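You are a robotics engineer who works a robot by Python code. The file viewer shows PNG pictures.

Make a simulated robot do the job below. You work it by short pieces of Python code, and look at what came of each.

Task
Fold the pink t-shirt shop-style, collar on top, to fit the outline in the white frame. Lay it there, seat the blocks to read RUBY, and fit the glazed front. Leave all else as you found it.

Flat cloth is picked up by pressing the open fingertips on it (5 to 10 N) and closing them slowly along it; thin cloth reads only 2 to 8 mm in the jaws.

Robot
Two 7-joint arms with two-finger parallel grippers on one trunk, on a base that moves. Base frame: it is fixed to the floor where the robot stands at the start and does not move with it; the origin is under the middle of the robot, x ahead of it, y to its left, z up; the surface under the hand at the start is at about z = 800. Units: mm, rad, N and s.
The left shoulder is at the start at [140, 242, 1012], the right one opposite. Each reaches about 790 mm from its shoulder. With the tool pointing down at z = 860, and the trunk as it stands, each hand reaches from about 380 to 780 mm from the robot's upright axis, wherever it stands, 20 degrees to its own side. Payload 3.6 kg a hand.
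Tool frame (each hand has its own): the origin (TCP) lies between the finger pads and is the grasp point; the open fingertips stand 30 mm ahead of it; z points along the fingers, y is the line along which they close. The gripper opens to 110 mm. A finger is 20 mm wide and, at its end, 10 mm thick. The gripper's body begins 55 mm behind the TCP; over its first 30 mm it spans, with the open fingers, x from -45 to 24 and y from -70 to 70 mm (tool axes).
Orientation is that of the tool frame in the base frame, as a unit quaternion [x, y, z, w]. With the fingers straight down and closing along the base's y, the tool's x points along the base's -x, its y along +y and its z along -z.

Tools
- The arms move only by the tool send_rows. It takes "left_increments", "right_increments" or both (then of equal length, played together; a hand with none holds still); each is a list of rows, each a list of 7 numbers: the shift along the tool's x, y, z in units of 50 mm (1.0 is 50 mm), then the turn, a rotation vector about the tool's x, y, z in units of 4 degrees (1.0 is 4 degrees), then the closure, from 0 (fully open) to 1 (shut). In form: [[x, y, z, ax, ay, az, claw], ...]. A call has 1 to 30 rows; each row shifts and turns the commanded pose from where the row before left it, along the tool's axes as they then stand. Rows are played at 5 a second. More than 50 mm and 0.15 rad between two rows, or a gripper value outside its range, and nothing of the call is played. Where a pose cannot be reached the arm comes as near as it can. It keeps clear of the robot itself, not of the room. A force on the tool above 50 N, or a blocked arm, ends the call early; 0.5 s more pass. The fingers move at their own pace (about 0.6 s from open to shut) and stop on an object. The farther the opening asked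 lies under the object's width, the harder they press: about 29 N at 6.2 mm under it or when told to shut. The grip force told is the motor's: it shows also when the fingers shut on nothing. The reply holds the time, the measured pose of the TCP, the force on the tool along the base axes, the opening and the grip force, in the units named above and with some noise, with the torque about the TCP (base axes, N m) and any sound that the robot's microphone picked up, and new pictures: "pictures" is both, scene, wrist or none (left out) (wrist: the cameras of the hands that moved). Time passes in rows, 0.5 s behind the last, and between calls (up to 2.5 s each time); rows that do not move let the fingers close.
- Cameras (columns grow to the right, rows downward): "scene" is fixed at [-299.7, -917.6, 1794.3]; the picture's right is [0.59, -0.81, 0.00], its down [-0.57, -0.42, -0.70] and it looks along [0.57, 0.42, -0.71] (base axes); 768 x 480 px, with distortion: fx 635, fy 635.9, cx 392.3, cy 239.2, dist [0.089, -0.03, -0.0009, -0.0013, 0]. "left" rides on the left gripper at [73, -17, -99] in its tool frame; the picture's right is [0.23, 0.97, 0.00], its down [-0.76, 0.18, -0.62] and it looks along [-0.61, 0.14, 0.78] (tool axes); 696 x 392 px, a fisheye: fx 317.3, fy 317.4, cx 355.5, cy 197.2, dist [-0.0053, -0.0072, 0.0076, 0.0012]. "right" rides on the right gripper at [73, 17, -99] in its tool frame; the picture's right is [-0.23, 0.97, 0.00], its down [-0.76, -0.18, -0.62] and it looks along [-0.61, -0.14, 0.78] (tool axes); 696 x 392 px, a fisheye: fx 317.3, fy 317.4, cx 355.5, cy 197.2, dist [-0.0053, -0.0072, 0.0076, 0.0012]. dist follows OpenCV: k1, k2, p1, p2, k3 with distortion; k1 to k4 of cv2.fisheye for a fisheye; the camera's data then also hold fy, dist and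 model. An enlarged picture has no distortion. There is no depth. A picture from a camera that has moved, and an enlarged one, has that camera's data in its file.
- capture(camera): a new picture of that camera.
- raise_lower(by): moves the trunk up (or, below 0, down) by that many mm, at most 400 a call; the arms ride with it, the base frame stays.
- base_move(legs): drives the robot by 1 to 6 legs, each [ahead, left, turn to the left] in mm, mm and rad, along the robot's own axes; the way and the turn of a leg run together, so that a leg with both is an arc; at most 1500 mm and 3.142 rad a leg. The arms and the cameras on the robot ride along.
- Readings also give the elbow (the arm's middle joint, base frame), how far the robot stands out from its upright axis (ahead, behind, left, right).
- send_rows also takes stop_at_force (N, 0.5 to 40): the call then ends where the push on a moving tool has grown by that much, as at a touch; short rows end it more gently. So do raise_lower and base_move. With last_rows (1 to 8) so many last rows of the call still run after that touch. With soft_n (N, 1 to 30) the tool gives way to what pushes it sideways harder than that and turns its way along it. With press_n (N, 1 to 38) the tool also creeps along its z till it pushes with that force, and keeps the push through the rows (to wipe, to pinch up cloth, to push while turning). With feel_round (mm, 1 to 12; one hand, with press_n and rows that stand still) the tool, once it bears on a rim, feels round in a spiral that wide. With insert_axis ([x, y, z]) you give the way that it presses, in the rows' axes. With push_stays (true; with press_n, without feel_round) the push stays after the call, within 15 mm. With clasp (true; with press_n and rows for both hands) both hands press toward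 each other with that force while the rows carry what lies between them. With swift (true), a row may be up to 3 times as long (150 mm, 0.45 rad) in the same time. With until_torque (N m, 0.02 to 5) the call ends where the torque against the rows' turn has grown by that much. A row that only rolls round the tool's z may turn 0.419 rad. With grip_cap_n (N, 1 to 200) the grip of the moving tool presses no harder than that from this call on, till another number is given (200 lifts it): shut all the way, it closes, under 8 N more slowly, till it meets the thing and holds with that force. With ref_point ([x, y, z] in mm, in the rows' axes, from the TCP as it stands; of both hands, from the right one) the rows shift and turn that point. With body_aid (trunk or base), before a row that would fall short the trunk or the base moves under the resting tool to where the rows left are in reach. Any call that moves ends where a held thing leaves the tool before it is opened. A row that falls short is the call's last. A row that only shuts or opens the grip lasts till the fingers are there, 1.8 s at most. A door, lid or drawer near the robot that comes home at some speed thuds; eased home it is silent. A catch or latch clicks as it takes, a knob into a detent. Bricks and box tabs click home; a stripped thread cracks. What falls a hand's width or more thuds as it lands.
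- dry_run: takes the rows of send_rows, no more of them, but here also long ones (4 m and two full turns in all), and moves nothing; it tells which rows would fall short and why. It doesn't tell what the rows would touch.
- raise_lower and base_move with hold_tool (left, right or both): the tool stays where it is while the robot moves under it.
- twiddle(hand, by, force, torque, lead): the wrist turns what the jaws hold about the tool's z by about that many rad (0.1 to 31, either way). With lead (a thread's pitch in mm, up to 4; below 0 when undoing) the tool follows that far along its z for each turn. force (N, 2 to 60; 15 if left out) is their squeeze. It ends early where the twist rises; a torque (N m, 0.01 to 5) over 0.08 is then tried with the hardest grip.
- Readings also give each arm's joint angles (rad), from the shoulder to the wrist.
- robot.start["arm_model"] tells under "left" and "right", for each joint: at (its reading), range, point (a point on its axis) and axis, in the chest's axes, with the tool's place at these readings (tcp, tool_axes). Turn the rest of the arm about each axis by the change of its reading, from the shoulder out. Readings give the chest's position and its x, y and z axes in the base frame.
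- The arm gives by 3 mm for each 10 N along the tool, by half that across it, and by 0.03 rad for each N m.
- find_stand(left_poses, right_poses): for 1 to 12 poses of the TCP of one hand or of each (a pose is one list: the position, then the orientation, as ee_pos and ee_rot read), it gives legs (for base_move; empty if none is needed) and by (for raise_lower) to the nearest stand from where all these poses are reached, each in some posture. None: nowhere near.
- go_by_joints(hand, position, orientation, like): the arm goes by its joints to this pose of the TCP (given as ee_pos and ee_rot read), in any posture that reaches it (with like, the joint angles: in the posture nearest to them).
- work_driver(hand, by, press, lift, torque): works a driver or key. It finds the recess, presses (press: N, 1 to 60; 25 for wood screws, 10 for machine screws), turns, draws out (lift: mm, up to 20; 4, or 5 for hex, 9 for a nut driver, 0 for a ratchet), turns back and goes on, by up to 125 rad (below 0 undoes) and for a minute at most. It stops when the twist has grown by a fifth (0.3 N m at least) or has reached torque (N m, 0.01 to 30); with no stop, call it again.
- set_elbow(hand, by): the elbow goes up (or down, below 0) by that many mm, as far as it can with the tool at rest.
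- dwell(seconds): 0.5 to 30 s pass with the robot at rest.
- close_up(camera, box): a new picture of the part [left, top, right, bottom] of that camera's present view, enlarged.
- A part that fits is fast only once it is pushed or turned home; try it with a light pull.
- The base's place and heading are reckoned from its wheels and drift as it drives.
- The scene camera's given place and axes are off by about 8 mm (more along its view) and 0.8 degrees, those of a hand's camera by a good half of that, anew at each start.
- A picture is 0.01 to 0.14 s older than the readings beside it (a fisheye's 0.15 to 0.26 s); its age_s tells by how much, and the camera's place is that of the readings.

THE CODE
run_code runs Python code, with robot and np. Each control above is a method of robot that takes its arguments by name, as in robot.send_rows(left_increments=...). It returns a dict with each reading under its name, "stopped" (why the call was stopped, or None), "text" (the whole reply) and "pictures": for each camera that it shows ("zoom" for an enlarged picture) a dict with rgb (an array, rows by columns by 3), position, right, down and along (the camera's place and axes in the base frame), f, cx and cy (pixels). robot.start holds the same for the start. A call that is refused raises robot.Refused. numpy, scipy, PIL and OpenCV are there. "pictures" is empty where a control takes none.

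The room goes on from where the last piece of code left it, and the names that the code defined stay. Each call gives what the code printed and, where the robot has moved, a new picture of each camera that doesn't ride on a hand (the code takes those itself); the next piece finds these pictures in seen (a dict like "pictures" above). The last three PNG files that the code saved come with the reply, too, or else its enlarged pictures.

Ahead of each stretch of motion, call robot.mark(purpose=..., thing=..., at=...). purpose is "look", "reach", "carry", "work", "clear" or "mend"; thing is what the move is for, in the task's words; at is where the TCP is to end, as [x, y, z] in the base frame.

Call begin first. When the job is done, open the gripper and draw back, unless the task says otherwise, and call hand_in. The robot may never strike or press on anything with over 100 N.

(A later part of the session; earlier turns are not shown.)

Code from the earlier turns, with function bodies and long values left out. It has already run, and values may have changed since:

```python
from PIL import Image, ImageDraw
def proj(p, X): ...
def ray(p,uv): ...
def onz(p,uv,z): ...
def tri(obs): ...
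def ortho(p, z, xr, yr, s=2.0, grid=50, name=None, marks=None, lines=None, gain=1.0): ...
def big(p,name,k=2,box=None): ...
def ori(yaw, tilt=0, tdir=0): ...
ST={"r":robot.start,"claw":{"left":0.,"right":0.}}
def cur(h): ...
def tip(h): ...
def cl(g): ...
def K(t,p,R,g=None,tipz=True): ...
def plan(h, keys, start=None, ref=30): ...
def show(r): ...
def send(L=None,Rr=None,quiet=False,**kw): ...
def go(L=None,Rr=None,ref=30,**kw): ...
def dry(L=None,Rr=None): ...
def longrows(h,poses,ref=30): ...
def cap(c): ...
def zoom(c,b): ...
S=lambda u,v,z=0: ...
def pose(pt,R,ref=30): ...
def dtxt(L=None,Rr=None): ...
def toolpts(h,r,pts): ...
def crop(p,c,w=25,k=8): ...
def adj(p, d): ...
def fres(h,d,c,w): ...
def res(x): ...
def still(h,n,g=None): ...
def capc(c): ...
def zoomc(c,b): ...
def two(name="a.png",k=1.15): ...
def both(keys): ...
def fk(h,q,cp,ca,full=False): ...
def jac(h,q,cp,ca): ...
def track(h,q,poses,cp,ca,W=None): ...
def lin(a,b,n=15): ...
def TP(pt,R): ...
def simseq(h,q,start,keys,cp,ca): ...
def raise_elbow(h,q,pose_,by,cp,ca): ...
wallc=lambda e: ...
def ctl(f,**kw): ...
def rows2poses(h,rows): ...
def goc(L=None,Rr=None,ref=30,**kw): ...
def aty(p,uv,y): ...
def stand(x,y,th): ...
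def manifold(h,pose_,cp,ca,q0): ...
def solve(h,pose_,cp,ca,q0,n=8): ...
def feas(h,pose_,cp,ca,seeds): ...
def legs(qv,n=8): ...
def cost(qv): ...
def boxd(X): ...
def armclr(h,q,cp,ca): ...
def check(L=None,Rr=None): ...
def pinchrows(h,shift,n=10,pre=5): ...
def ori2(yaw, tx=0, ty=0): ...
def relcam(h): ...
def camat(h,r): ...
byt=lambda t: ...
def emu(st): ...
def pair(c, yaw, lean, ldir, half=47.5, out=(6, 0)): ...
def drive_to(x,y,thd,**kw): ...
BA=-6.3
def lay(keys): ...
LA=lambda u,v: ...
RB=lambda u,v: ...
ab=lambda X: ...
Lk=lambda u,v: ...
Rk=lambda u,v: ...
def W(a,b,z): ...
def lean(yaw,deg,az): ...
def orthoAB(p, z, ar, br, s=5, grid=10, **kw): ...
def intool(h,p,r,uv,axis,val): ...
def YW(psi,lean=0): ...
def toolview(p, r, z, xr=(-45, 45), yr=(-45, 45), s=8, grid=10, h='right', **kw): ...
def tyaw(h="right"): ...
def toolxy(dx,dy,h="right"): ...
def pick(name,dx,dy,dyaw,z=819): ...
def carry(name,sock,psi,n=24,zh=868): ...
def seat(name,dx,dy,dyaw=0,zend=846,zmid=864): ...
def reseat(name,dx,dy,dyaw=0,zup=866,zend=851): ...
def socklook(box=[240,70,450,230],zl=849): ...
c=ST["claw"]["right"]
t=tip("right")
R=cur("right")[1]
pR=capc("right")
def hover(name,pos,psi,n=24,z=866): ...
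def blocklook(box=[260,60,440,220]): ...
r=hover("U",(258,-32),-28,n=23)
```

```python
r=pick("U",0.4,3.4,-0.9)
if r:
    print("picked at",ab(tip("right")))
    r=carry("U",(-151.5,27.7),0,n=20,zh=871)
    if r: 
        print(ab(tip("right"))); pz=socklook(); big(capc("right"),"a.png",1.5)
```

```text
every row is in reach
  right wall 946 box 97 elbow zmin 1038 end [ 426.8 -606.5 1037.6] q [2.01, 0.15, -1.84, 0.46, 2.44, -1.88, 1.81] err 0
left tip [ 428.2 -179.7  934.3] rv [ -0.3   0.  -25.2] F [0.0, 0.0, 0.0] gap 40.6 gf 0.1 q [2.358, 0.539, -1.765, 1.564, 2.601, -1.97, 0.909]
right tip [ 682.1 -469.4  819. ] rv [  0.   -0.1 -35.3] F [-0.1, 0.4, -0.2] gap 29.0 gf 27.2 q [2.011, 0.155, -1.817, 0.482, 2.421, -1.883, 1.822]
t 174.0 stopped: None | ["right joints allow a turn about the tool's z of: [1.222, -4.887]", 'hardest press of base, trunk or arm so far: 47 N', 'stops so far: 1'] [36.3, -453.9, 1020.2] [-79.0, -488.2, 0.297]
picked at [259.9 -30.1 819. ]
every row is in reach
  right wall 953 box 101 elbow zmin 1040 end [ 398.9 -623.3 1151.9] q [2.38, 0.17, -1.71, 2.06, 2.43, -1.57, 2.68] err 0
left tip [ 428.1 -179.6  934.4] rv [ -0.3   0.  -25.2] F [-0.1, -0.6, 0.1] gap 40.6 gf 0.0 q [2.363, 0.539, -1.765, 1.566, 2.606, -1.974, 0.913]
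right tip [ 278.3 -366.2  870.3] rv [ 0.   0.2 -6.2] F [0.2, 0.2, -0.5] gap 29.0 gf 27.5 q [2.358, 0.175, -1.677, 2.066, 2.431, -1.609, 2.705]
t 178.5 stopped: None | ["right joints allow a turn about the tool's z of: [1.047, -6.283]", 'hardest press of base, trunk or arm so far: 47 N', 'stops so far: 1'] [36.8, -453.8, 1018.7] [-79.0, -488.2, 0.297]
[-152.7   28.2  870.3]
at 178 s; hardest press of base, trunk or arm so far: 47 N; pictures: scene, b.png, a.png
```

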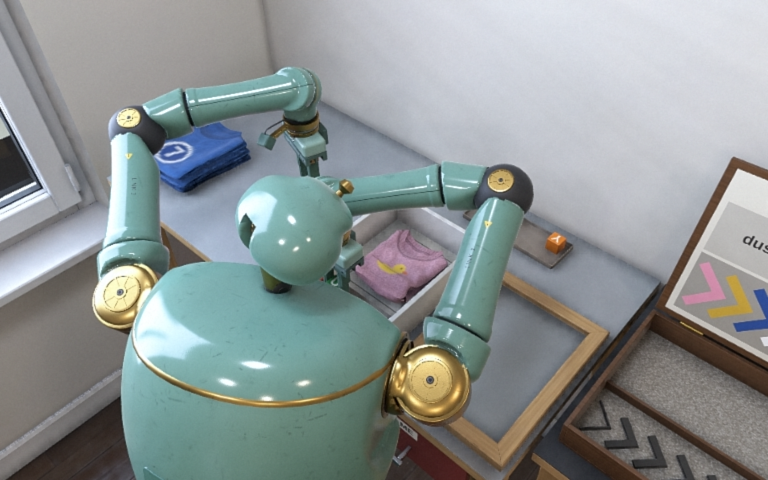

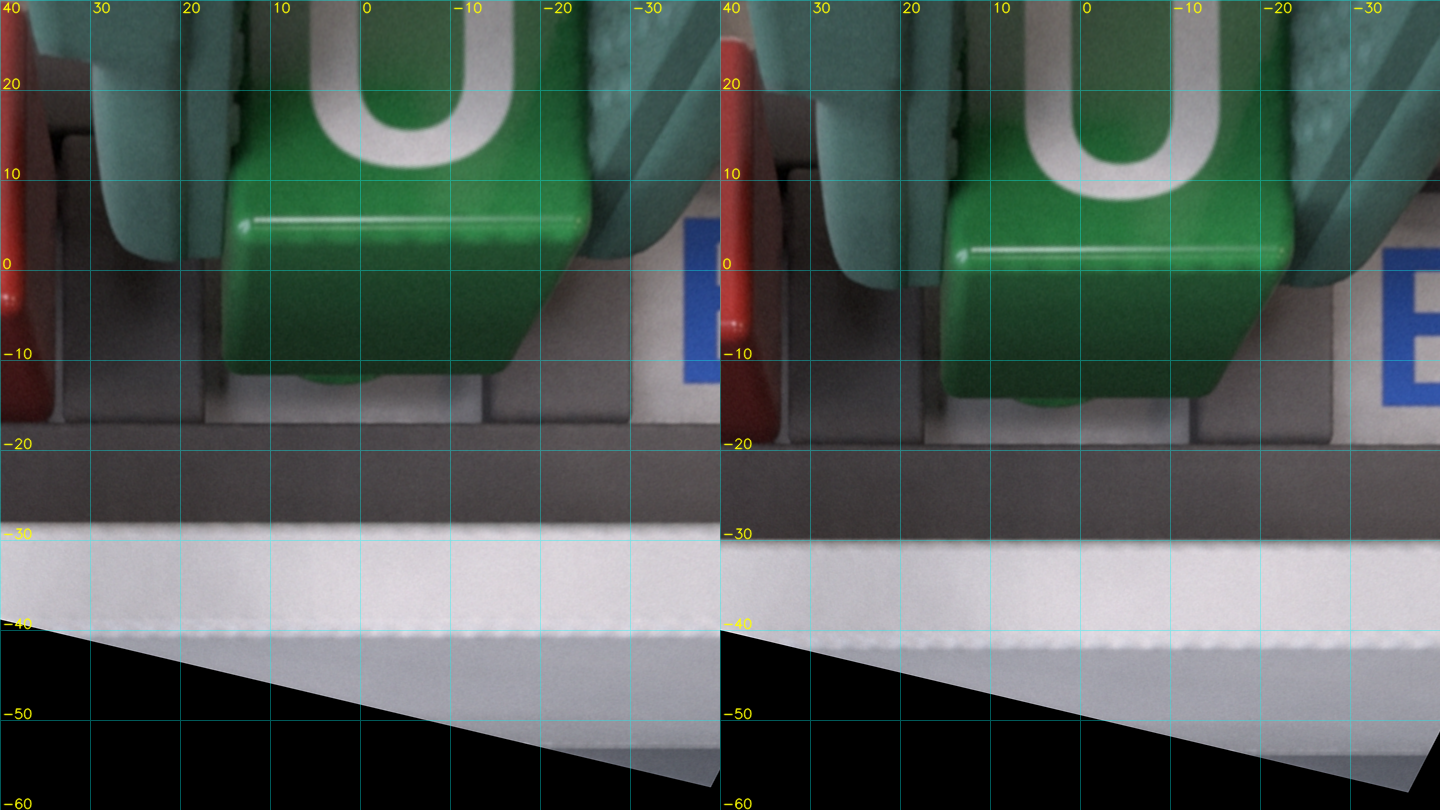

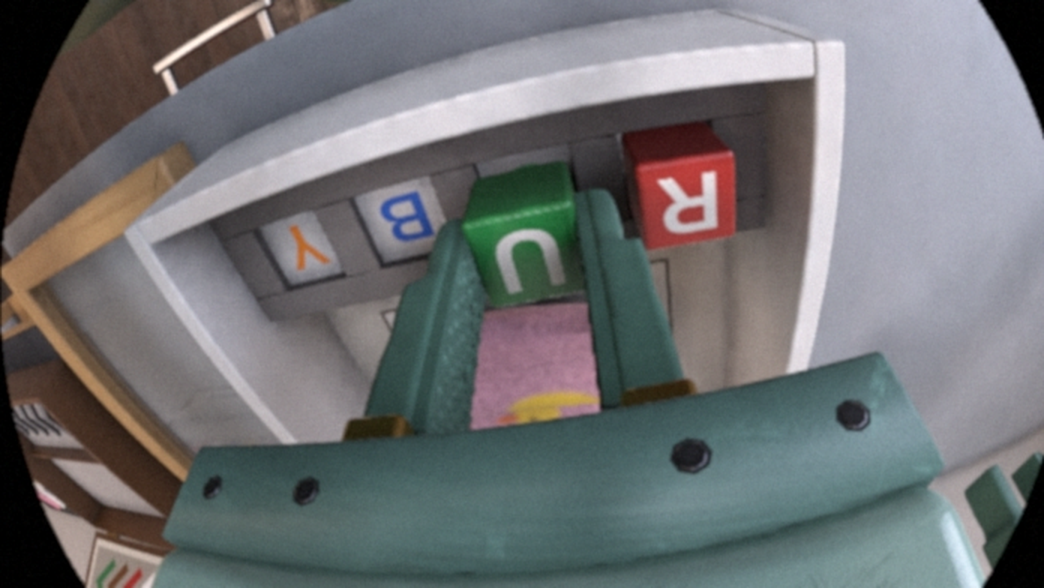

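```python
r=seat("U",-0.8,1.1,0,zend=853,zmid=866.5)
print(ab(tip("right"))); pz=socklook()
```

```text
left tip [ 428.1 -179.6  934.4] rv [ -0.3   0.  -25.2] F [-0.1, -0.3, -0.1] gap 40.6 gf 0.0 q [2.363, 0.539, -1.765, 1.566, 2.606, -1.974, 0.913]
right tip [ 278.3 -365.8  863.4] rv [ 0.   0.2 -6.2] F [0.1, 0.4, -0.2] gap 29.0 gf 27.3 q [2.344, 0.169, -1.688, 2.07, 2.409, -1.597, 2.707]
t 180.4 stopped: stopped in row 7 (right hand): the force on the tool changed by as much as was asked; the commanded pose now lies on the row's line, as far along as the tool got | ["right joints allow a turn about the tool's z of: [1.047, -6.283]", 'hardest press of base, trunk or arm so far: 47 N', 'stops so far: 1', "stopped in row 7 (right hand): the force on the tool changed by as much as was asked; the commanded pose now lies on the row's line, as far along as the tool got"] [36.8, -453.8, 1018.6] [-79.0, -488.3, 0.297]
[-152.8   28.6  863.4]
at 180 s; hardest press of base, trunk or arm so far: 47 N; pictures: scene, b.png
```

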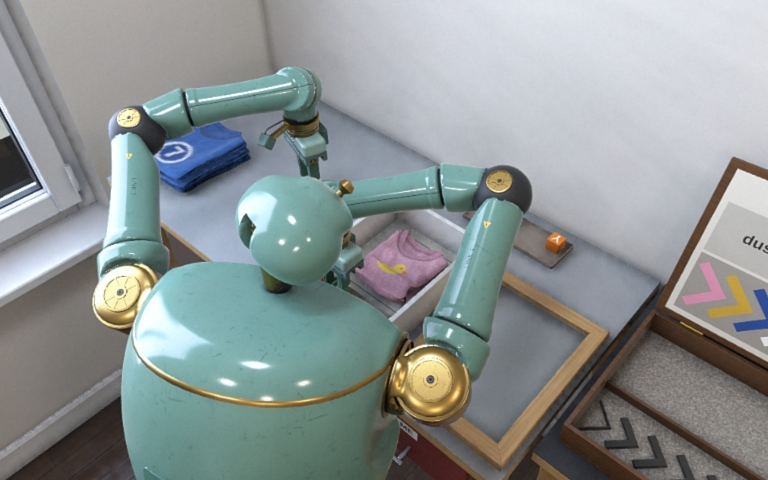

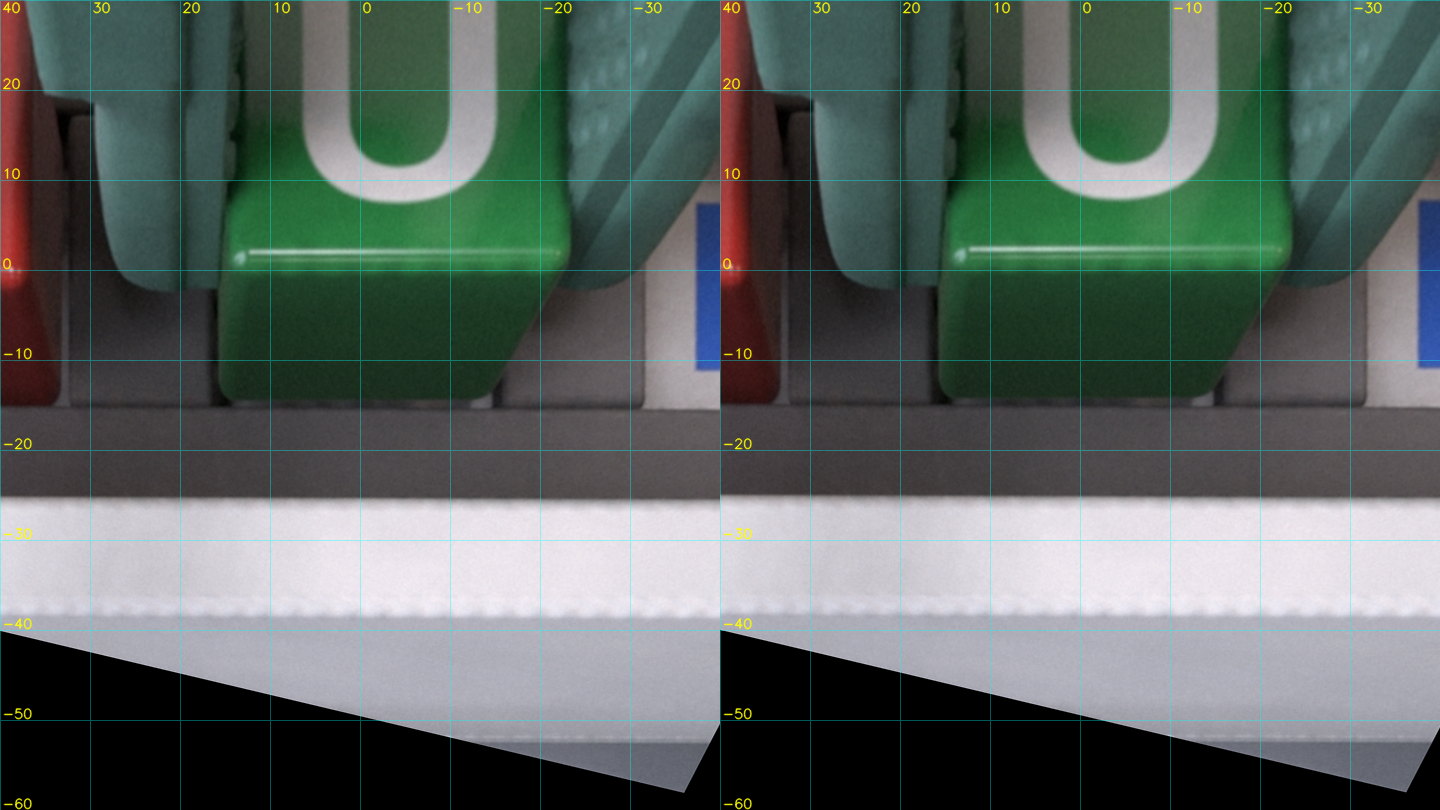

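```python
def nudge(name,dx,dy,n=4,hold=6,f=5):
    # dx,dy in toolview axes (x away from camera, y left); light press all along
    t=tip("right"); c=ST["claw"]["right"]
    robot.mark(purpose="work",thing="block "+name,at=[float(t[0]),float(t[1]),888.])
    r=send(None,[[-dx/50/n,dy/50/n,0,0,0,0,c]]*n+[[0,0,0,0,0,0,c]]*hold,press_n=f)
    print(ab(tip("right")),r["right_mean force"] if "right_mean force" in r else ""); return r
r=nudge("U",1.6,0); pz=socklook()
```

```text
left tip [ 428.2 -179.7  934.4] rv [ -0.3   0.  -25.2] F [0.2, -0.3, -0.3] gap 40.6 gf 0.0 q [2.363, 0.539, -1.765, 1.566, 2.606, -1.974, 0.913]
right tip [ 280.  -365.4  860.5] rv [ 0.   0.2 -6.2] F [0.1, -0.3, -0.5] gap 29.0 gf 27.4 q [2.339, 0.169, -1.695, 2.066, 2.4, -1.593, 2.704]
t 182.6 stopped: None | ["right joints allow a turn about the tool's z of: [1.047, -6.283]", 'hardest press of base, trunk or arm so far: 47 N', 'stops so far: 1'] [37.0, -453.8, 1018.6] [-78.9, -488.3, 0.297]
[-151.1   29.2  860.5] [-1.3, 0.38, 3.26]
at 183 s; hardest press of base, trunk or arm so far: 47 N; pictures: scene, b.png
```

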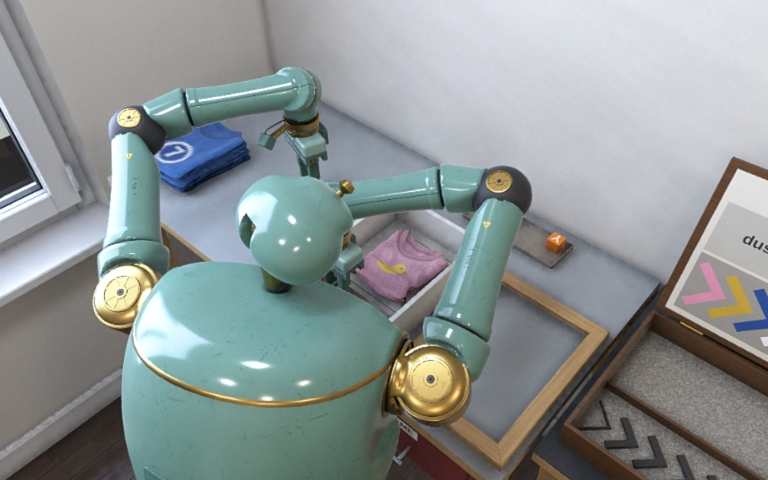

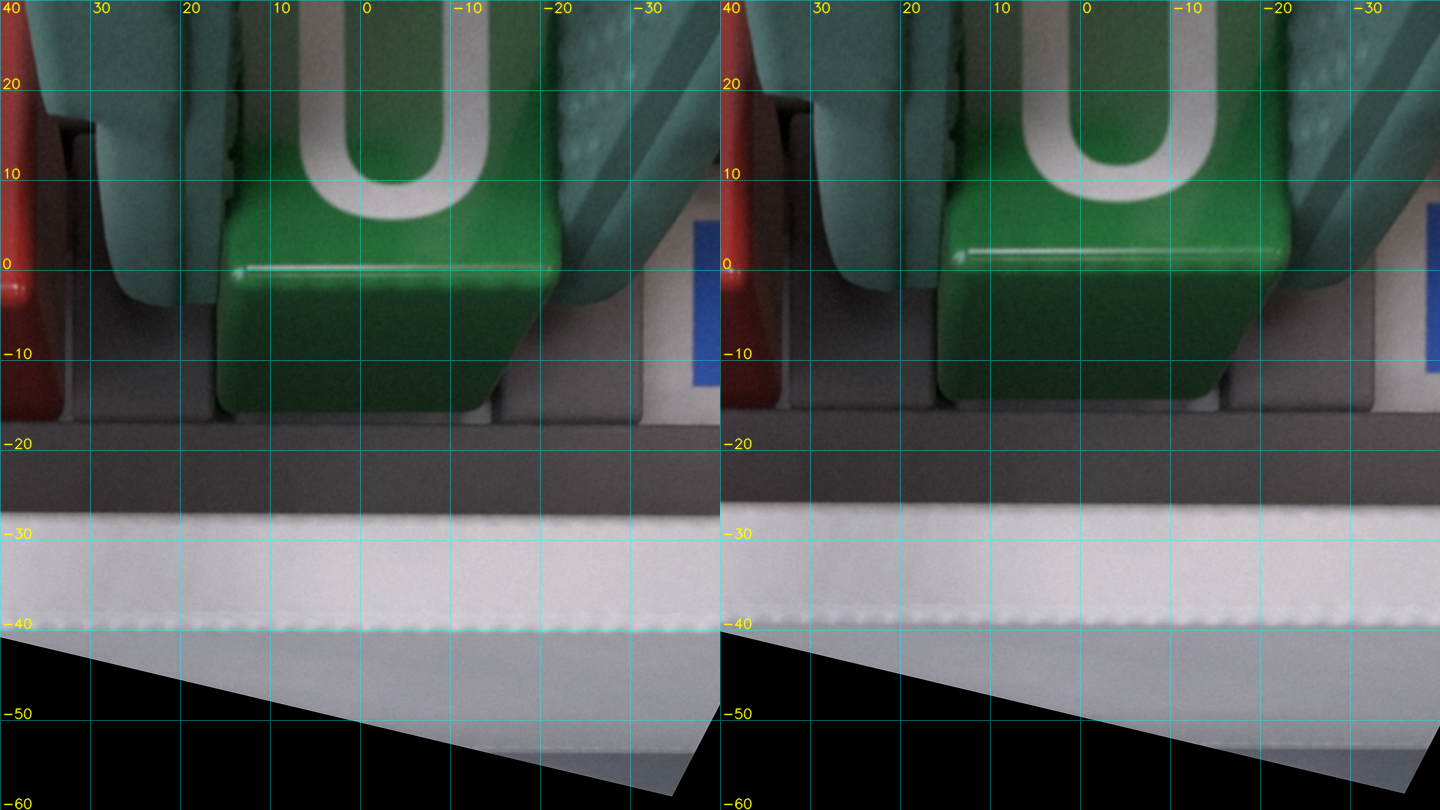

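```python
def home(name,n=7):
    t=tip("right"); robot.mark(purpose="work",thing="block "+name,at=[float(t[0]),float(t[1]),887.])
    c=ST["claw"]["right"]; r=send(None,[[0,0,1.5/50,0,0,0,c]]*n,stop_at_force=6,quiet=True); print("home",ab(tip("right"))); return tip("right")[2]
def letgo(name,g=36):
    t=tip("right"); R=cur("right")[1]
    robot.mark(purpose="clear",thing="block "+name,at=[float(t[0]),float(t[1]),935.])
    return goc(None,[(2,t,R,g),(3,t,R,g),(7,[t[0],t[1],905],R,g)])
z=home("U")
if z<858.8:
    r=letgo("U"); big(capc("right"),"c.png",1.5)
    if r and not r["stopped"]:
        r=hover("B",(275,-85),0,n=18); pz=blocklook()
```

```text
left tip [ 427.9 -179.7  934.4] rv [ -0.3   0.  -25.2] F [-0.1, -0.4, -0.1] gap 40.6 gf 0.0 q [2.363, 0.539, -1.765, 1.566, 2.606, -1.974, 0.913]
right tip [ 280.4 -365.2  857.1] rv [ 0.3 -0.1 -6.2] F [-0.6, 0.0, 1.7] gap 29.0 gf 27.4 q [2.335, 0.169, -1.7, 2.075, 2.381, -1.585, 2.707]
t 184.1 stopped: stopped in row 5 (right hand): the force on the tool changed by as much as was asked; the commanded pose now lies on the row's line, as far along as the tool got | ["right joints allow a turn about the tool's z of: [1.047, -6.283]", 'hardest press of base, trunk or arm so far: 47 N', 'stops so far: 1', "stopped in row 5 (right hand): the force on the tool changed by as much as was asked; the commanded pose now lies on the row's line, as far along as the tool got"] [36.7, -453.9, 1018.6] [-79.0, -488.3, 0.297]
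home [-150.8   29.4  857.1]
every row is in reach
  right wall 968 box 136 elbow zmin 1136 end [ 393.  -629.9 1164.5] q [2.43, 0.19, -1.64, 2.02, 2.54, -1.66, 2.67] err 0
left tip [ 428.1 -179.6  934.2] rv [ -0.3   0.  -25.2] F [-0.1, -0.2, -0.3] gap 40.6 gf 0.0 q [2.363, 0.539, -1.765, 1.566, 2.606, -1.974, 0.913]
right tip [ 280.  -364.9  905.4] rv [ 0.1 -0.1 -6.2] F [0.1, 0.2, -0.3] gap 36.5 gf 0.1 q [2.442, 0.183, -1.646, 2.023, 2.55, -1.649, 2.669]
t 186.2 stopped: None | ["right joints allow a turn about the tool's z of: [0.873, -6.283]", 'hardest press of base, trunk or arm so far: 47 N', 'stops so far: 1'] [36.9, -453.7, 1018.6] [-79.0, -488.3, 0.297]
every row is in reach
  right wall 982 box 133 elbow zmin 1052 end [ 433.7 -653.5 1052. ] q [2.05, 0.3, -1.6, 0.57, 2.33, -2.08, 1.38] err 0
left tip [ 428.2 -179.6  934.3] rv [ -0.3   0.  -25.2] F [-0.1, -0.1, 0.1] gap 40.6 gf 0.0 q [2.365, 0.539, -1.765, 1.566, 2.606, -1.974, 0.913]
right tip [ 690.7 -526.6  867.2] rv [-0.2 -0.3 -6.3] F [0.0, 0.5, -0.3] gap 44.9 gf 0.1 q [2.058, 0.316, -1.621, 0.604, 2.346, -2.065, 1.388]
t 190.8 stopped: None | ["right joints allow a turn about the tool's z of: [1.745, -4.538]", 'hardest press of base, trunk or arm so far: 47 N', 'stops so far: 1'] [37.0, -453.8, 1018.4] [-79.0, -488.3, 0.297]
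at 191 s; hardest press of base, trunk or arm so far: 47 N; pictures: scene, c.png, b.png, a.png
```

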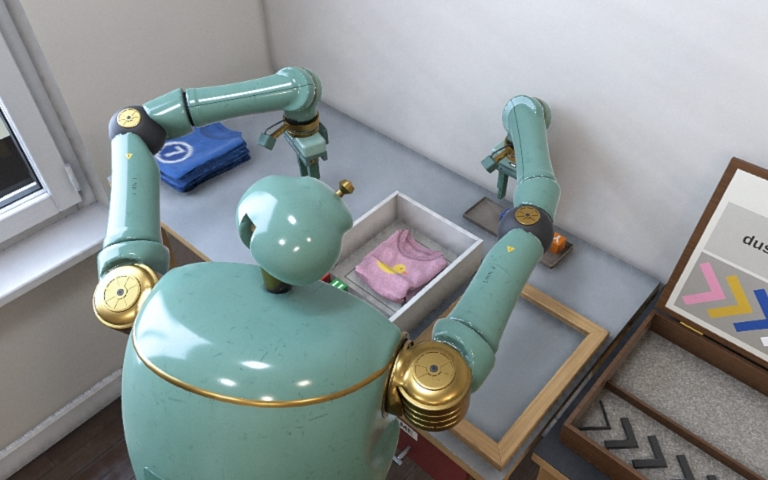

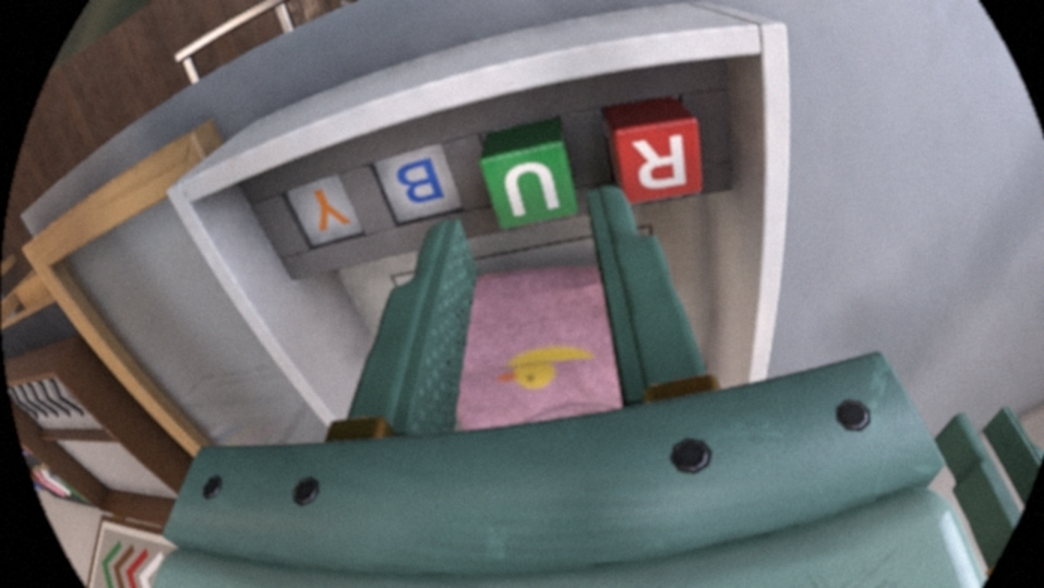

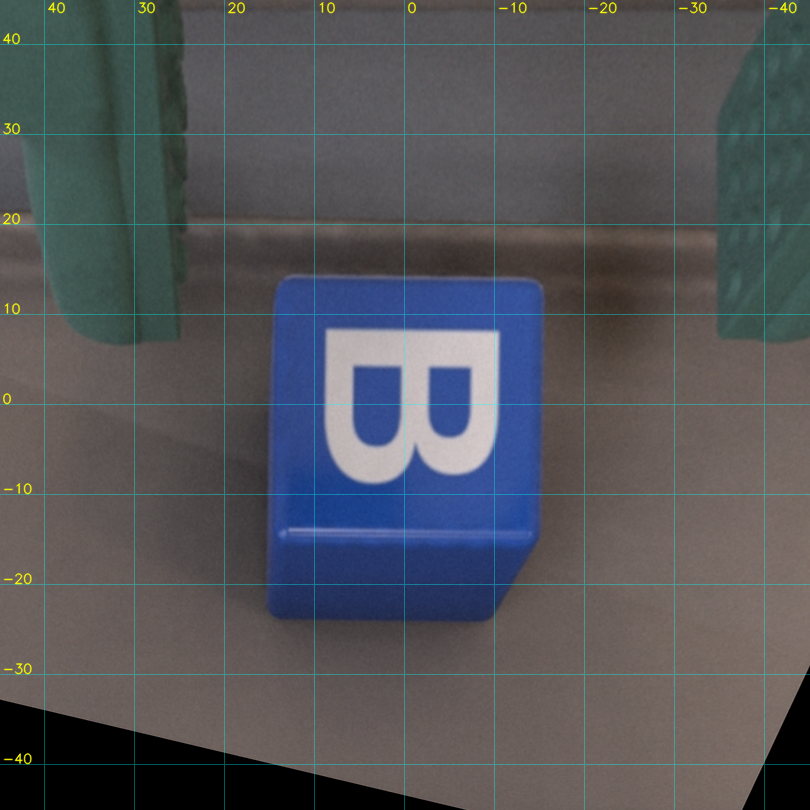

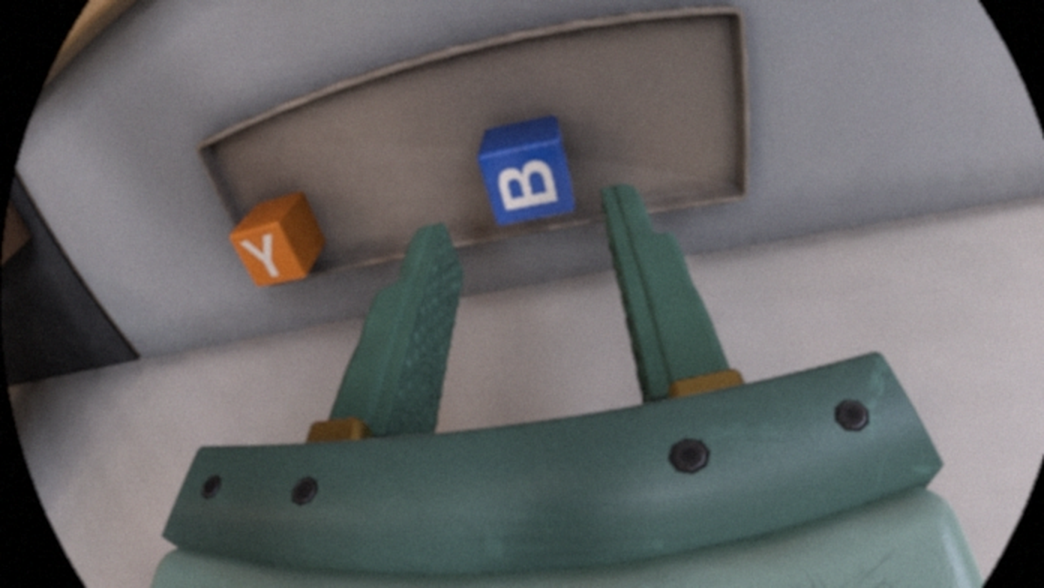

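```python
r=pick("B",-0.6,-0.3,-0.8)
if r:
    print("picked at",ab(tip("right")))
    r=carry("B",(-150.8,-20.3),90,n=24,zh=870)
    if r: 
        print(ab(tip("right"))); pz=socklook(); pB=capc("right"); big(pB,"a.png",1.5)
```

```text
every row is in reach
  right wall 1003 box 105 elbow zmin 1030 end [ 436.6 -666.2 1030. ] q [1.98, 0.34, -1.63, 0.65, 2.27, -1.95, 1.36] err 0
left tip [ 428.2 -179.6  934.3] rv [ -0.3   0.  -25.2] F [-0.3, -0.1, 0.0] gap 40.6 gf 0.1 q [2.365, 0.539, -1.765, 1.566, 2.606, -1.974, 0.913]
right tip [ 690.2 -526.4  819.4] rv [ 0.   0.2 -7.2] F [0.0, 0.3, 0.0] gap 29.0 gf 26.6 q [1.976, 0.342, -1.616, 0.653, 2.269, -1.958, 1.37]
t 194.1 stopped: None | ["right joints allow a turn about the tool's z of: [1.745, -4.363]", 'hardest press of base, trunk or arm so far: 47 N', 'stops so far: 1'] [37.1, -453.8, 1018.4] [-79.0, -488.3, 0.297]
picked at [274.3 -85.8 819.4]
every row is in reach
  right wall 1001 box 108 elbow zmin 1032 end [ 432.  -656.4 1065.5] q [2.07, 0.31, -1.42, 2.24, 2.48, -2.0, 1.45] err 0
left tip [ 428.1 -179.5  934.3] rv [ -0.3   0.  -25.2] F [-0.2, -0.3, 0.0] gap 40.6 gf 0.0 q [2.367, 0.539, -1.765, 1.566, 2.608, -1.976, 0.913]
right tip [ 274.7 -414.9  870.6] rv [ 0.3 -0.1 83.7] F [-0.1, 0.0, -0.3] gap 29.0 gf 27.2 q [2.082, 0.309, -1.419, 2.243, 2.477, -1.99, 1.442]
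t 199.2 stopped: None | ["right joints allow a turn about the tool's z of: [2.443, -5.061]", 'hardest press of base, trunk or arm so far: 47 N', 'stops so far: 1'] [37.0, -453.5, 1018.2] [-79.0, -488.3, 0.297]
[-151.   -20.6  870.6]
at 199 s; hardest press of base, trunk or arm so far: 47 N; pictures: scene, b.png, a.png
```

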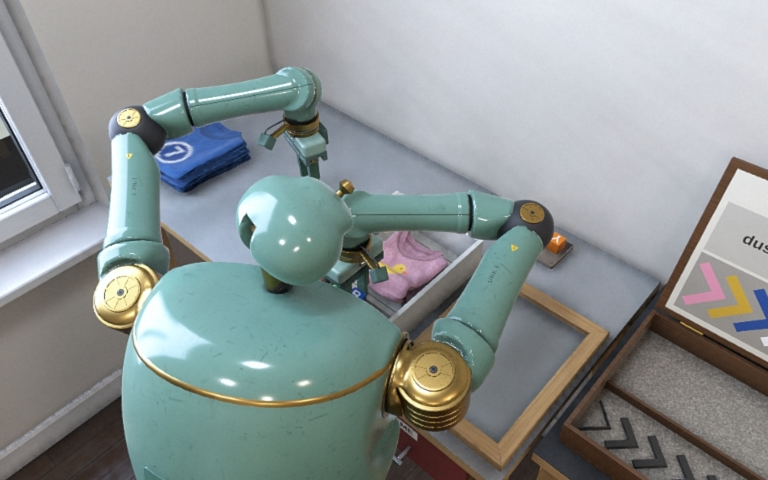

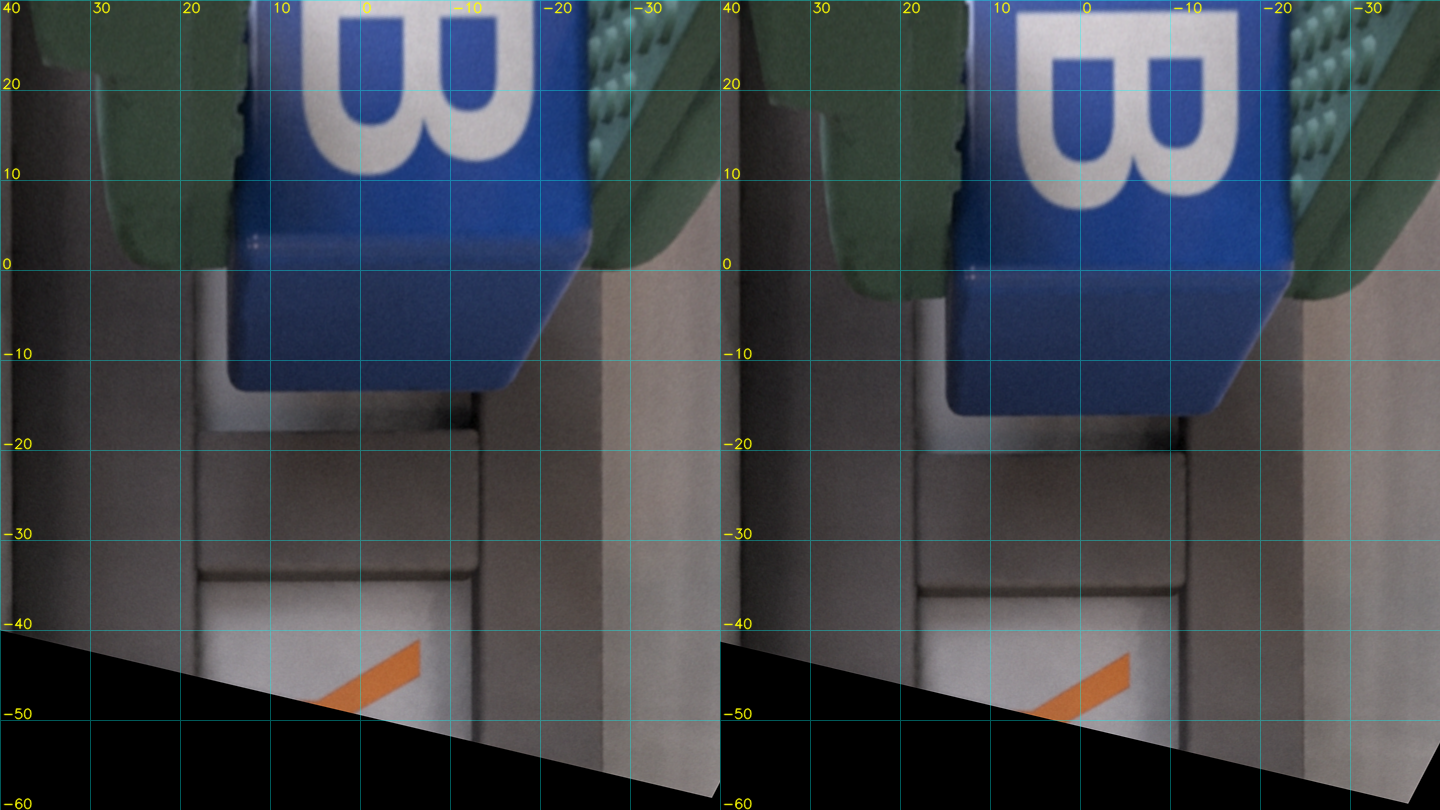

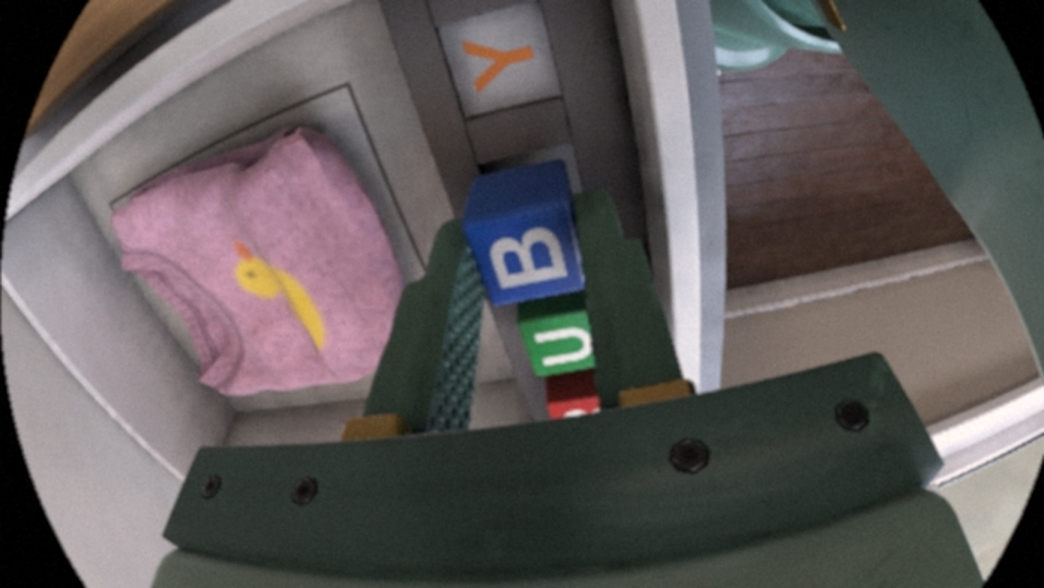

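```python
r=seat("B",0.9,2.3,0.1,zend=853,zmid=866.5)
print(ab(tip("right"))); pz=socklook()
```

```text
left tip [ 428.1 -179.6  934.3] rv [ -0.3   0.  -25.2] F [-0.2, -0.2, 0.3] gap 40.6 gf 0.1 q [2.367, 0.539, -1.765, 1.566, 2.608, -1.976, 0.913]
right tip [ 272.3 -413.6  864. ] rv [-0.4  0.1 83.7] F [-0.2, 0.5, -0.2] gap 29.0 gf 27.2 q [2.077, 0.293, -1.436, 2.244, 2.459, -1.981, 1.45]
t 201.0 stopped: stopped in row 6 (right hand): the force on the tool changed by as much as was asked; the commanded pose now lies on the row's line, as far along as the tool got | ["right joints allow a turn about the tool's z of: [2.443, -5.061]", 'hardest press of base, trunk or arm so far: 47 N', 'stops so far: 1', "stopped in row 6 (right hand): the force on the tool changed by as much as was asked; the commanded pose now lies on the row's line, as far along as the tool got"] [37.0, -453.7, 1018.2] [-79.0, -488.3, 0.297]
[-153.5  -19.5  864. ]
at 201 s; hardest press of base, trunk or arm so far: 47 N; pictures: scene, b.png
```

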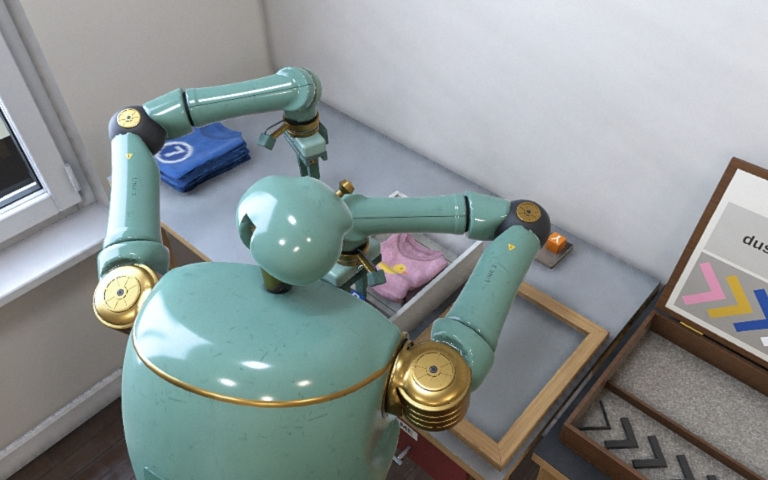

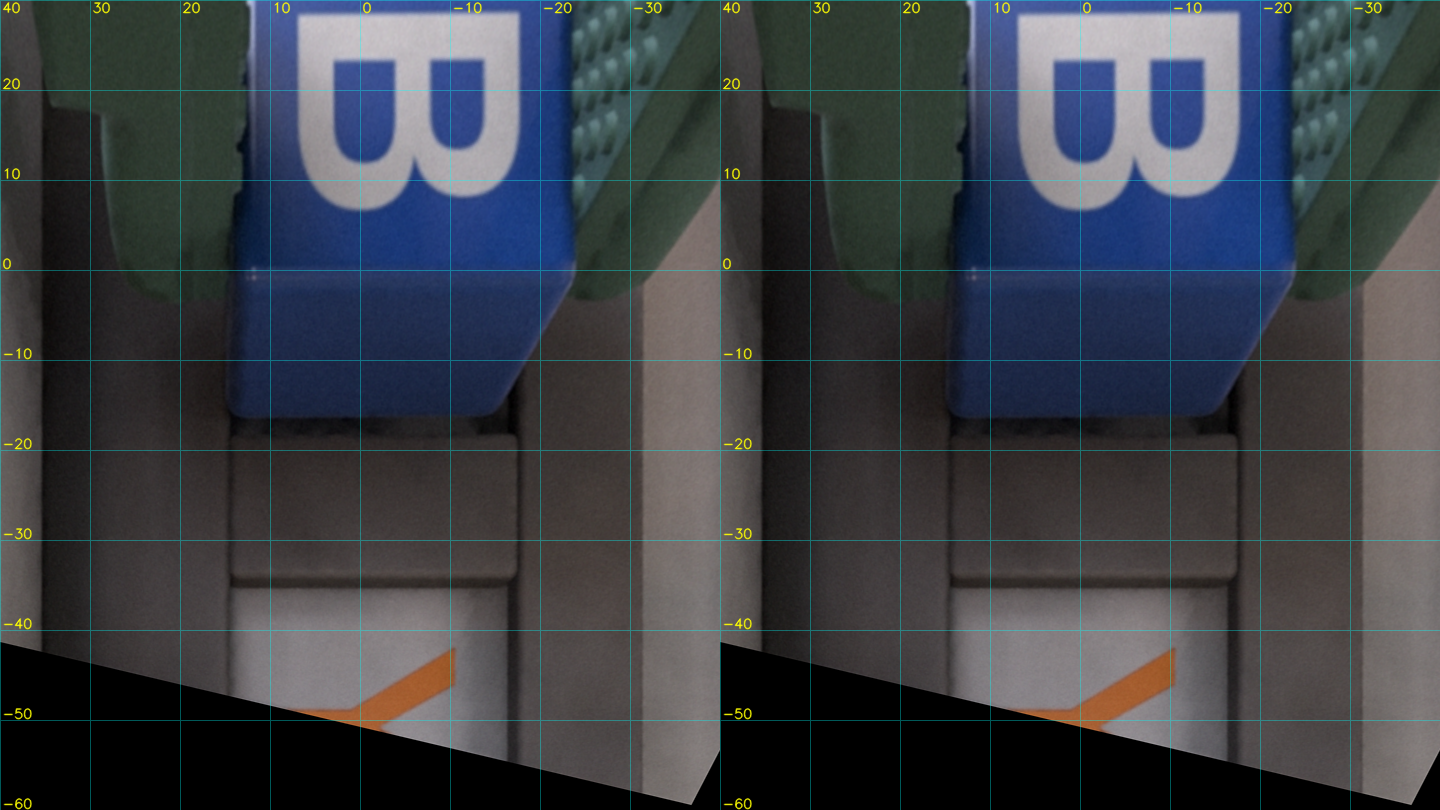

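```python
r=nudge("B",-0.3,-1.7,hold=8); pz=socklook()
if 858.6<tip("right")[2]<862: home("B")
print(ab(tip("right")))
```

```text
left tip [ 428.1 -179.6  934.5] rv [ -0.3   0.  -25.2] F [-0.1, -0.2, 0.0] gap 40.6 gf 0.1 q [2.367, 0.539, -1.765, 1.566, 2.608, -1.976, 0.913]
right tip [ 273.9 -414.1  857.6] rv [-0.4  0.  83.7] F [0.5, 0.3, 1.1] gap 29.0 gf 27.2 q [2.061, 0.3, -1.447, 2.251, 2.435, -1.977, 1.447]
t 203.6 stopped: None | ["right joints allow a turn about the tool's z of: [2.443, -5.061]", 'hardest press of base, trunk or arm so far: 47 N', 'stops so far: 1'] [37.0, -453.7, 1018.3] [-79.0, -488.3, 0.297]
[-151.8  -19.9  857.6] [-0.65, 0.67, 2.02]
[-151.8  -19.9  857.6]
at 204 s; hardest press of base, trunk or arm so far: 47 N; pictures: scene, b.png
```

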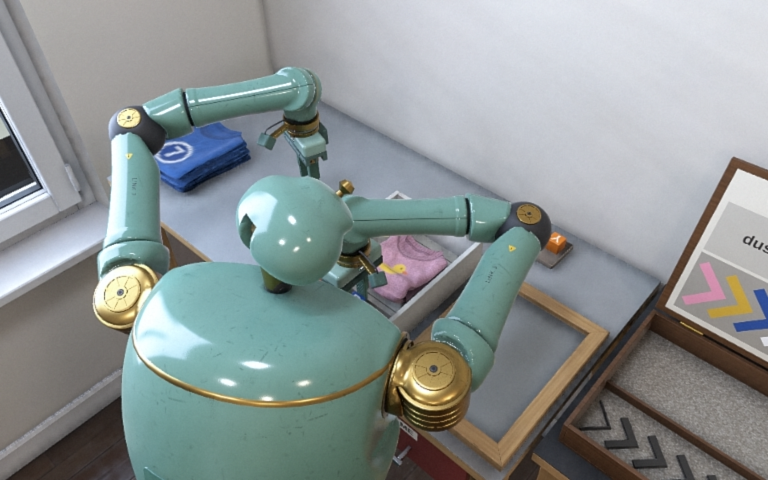

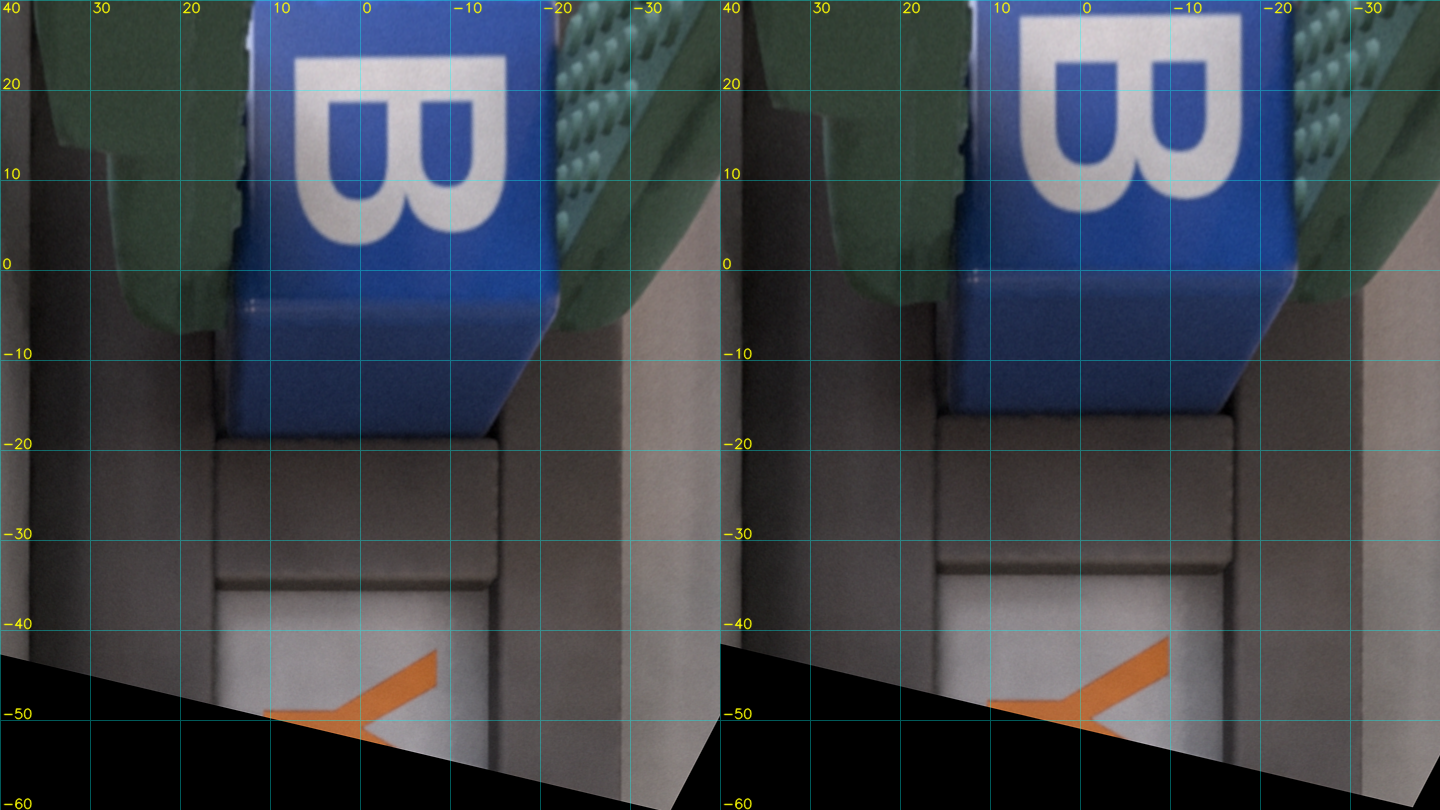

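```python
r=letgo("B"); pB2=capc("right"); big(pB2,"c.png",1.5)
if r and not r["stopped"]:
    r=hover("Y",(276.5,-205),-2,n=20); pz=blocklook(); pY=capc("right")
```

```text
every row is in reach
  right wall 999 box 128 elbow zmin 1060 end [ 424.6 -658.2 1098. ] q [2.18, 0.3, -1.39, 2.2, 2.6, -2.0, 1.42] err 0
left tip [ 428.1 -179.6  934.3] rv [ -0.3   0.  -25.2] F [-0.2, 0.1, 0.2] gap 40.6 gf 0.1 q [2.367, 0.539, -1.765, 1.566, 2.608, -1.976, 0.913]
right tip [ 274.2 -414.3  903.7] rv [-0.1  0.1 83.5] F [-0.2, 0.4, -0.3] gap 36.5 gf 0.0 q [2.189, 0.309, -1.396, 2.201, 2.59, -1.984, 1.41]
t 205.8 stopped: None | ["right joints allow a turn about the tool's z of: [2.443, -4.887]", 'hardest press of base, trunk or arm so far: 47 N', 'stops so far: 1'] [37.0, -453.6, 1018.2] [-79.0, -488.3, 0.297]
every row is in reach
  right wall 1010 box 165 elbow zmin 1052 end [ 421.  -771.3 1051.9] q [2.07, 0.68, -1.62, 0.94, 2.35, -2.07, 1.4] err 0
left tip [ 428.3 -179.7  934.3] rv [ -0.3   0.  -25.2] F [-0.1, -0.2, 0.0] gap 40.6 gf 0.1 q [2.367, 0.539, -1.765, 1.566, 2.608, -1.976, 0.913]
right tip [ 680.6 -643.7  864.9] rv [-0.1 -0.2 -8.1] F [-0.2, 0.4, 0.0] gap 45.5 gf 0.0 q [2.073, 0.677, -1.625, 0.946, 2.34, -2.07, 1.403]
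t 210.3 stopped: None | ["right joints allow a turn about the tool's z of: [1.745, -4.712]", 'hardest press of base, trunk or arm so far: 47 N', 'stops so far: 1'] [37.2, -453.7, 1018.1] [-79.0, -488.3, 0.297]
at 210 s; hardest press of base, trunk or arm so far: 47 N; pictures: scene, c.png, b.png, a.png
```

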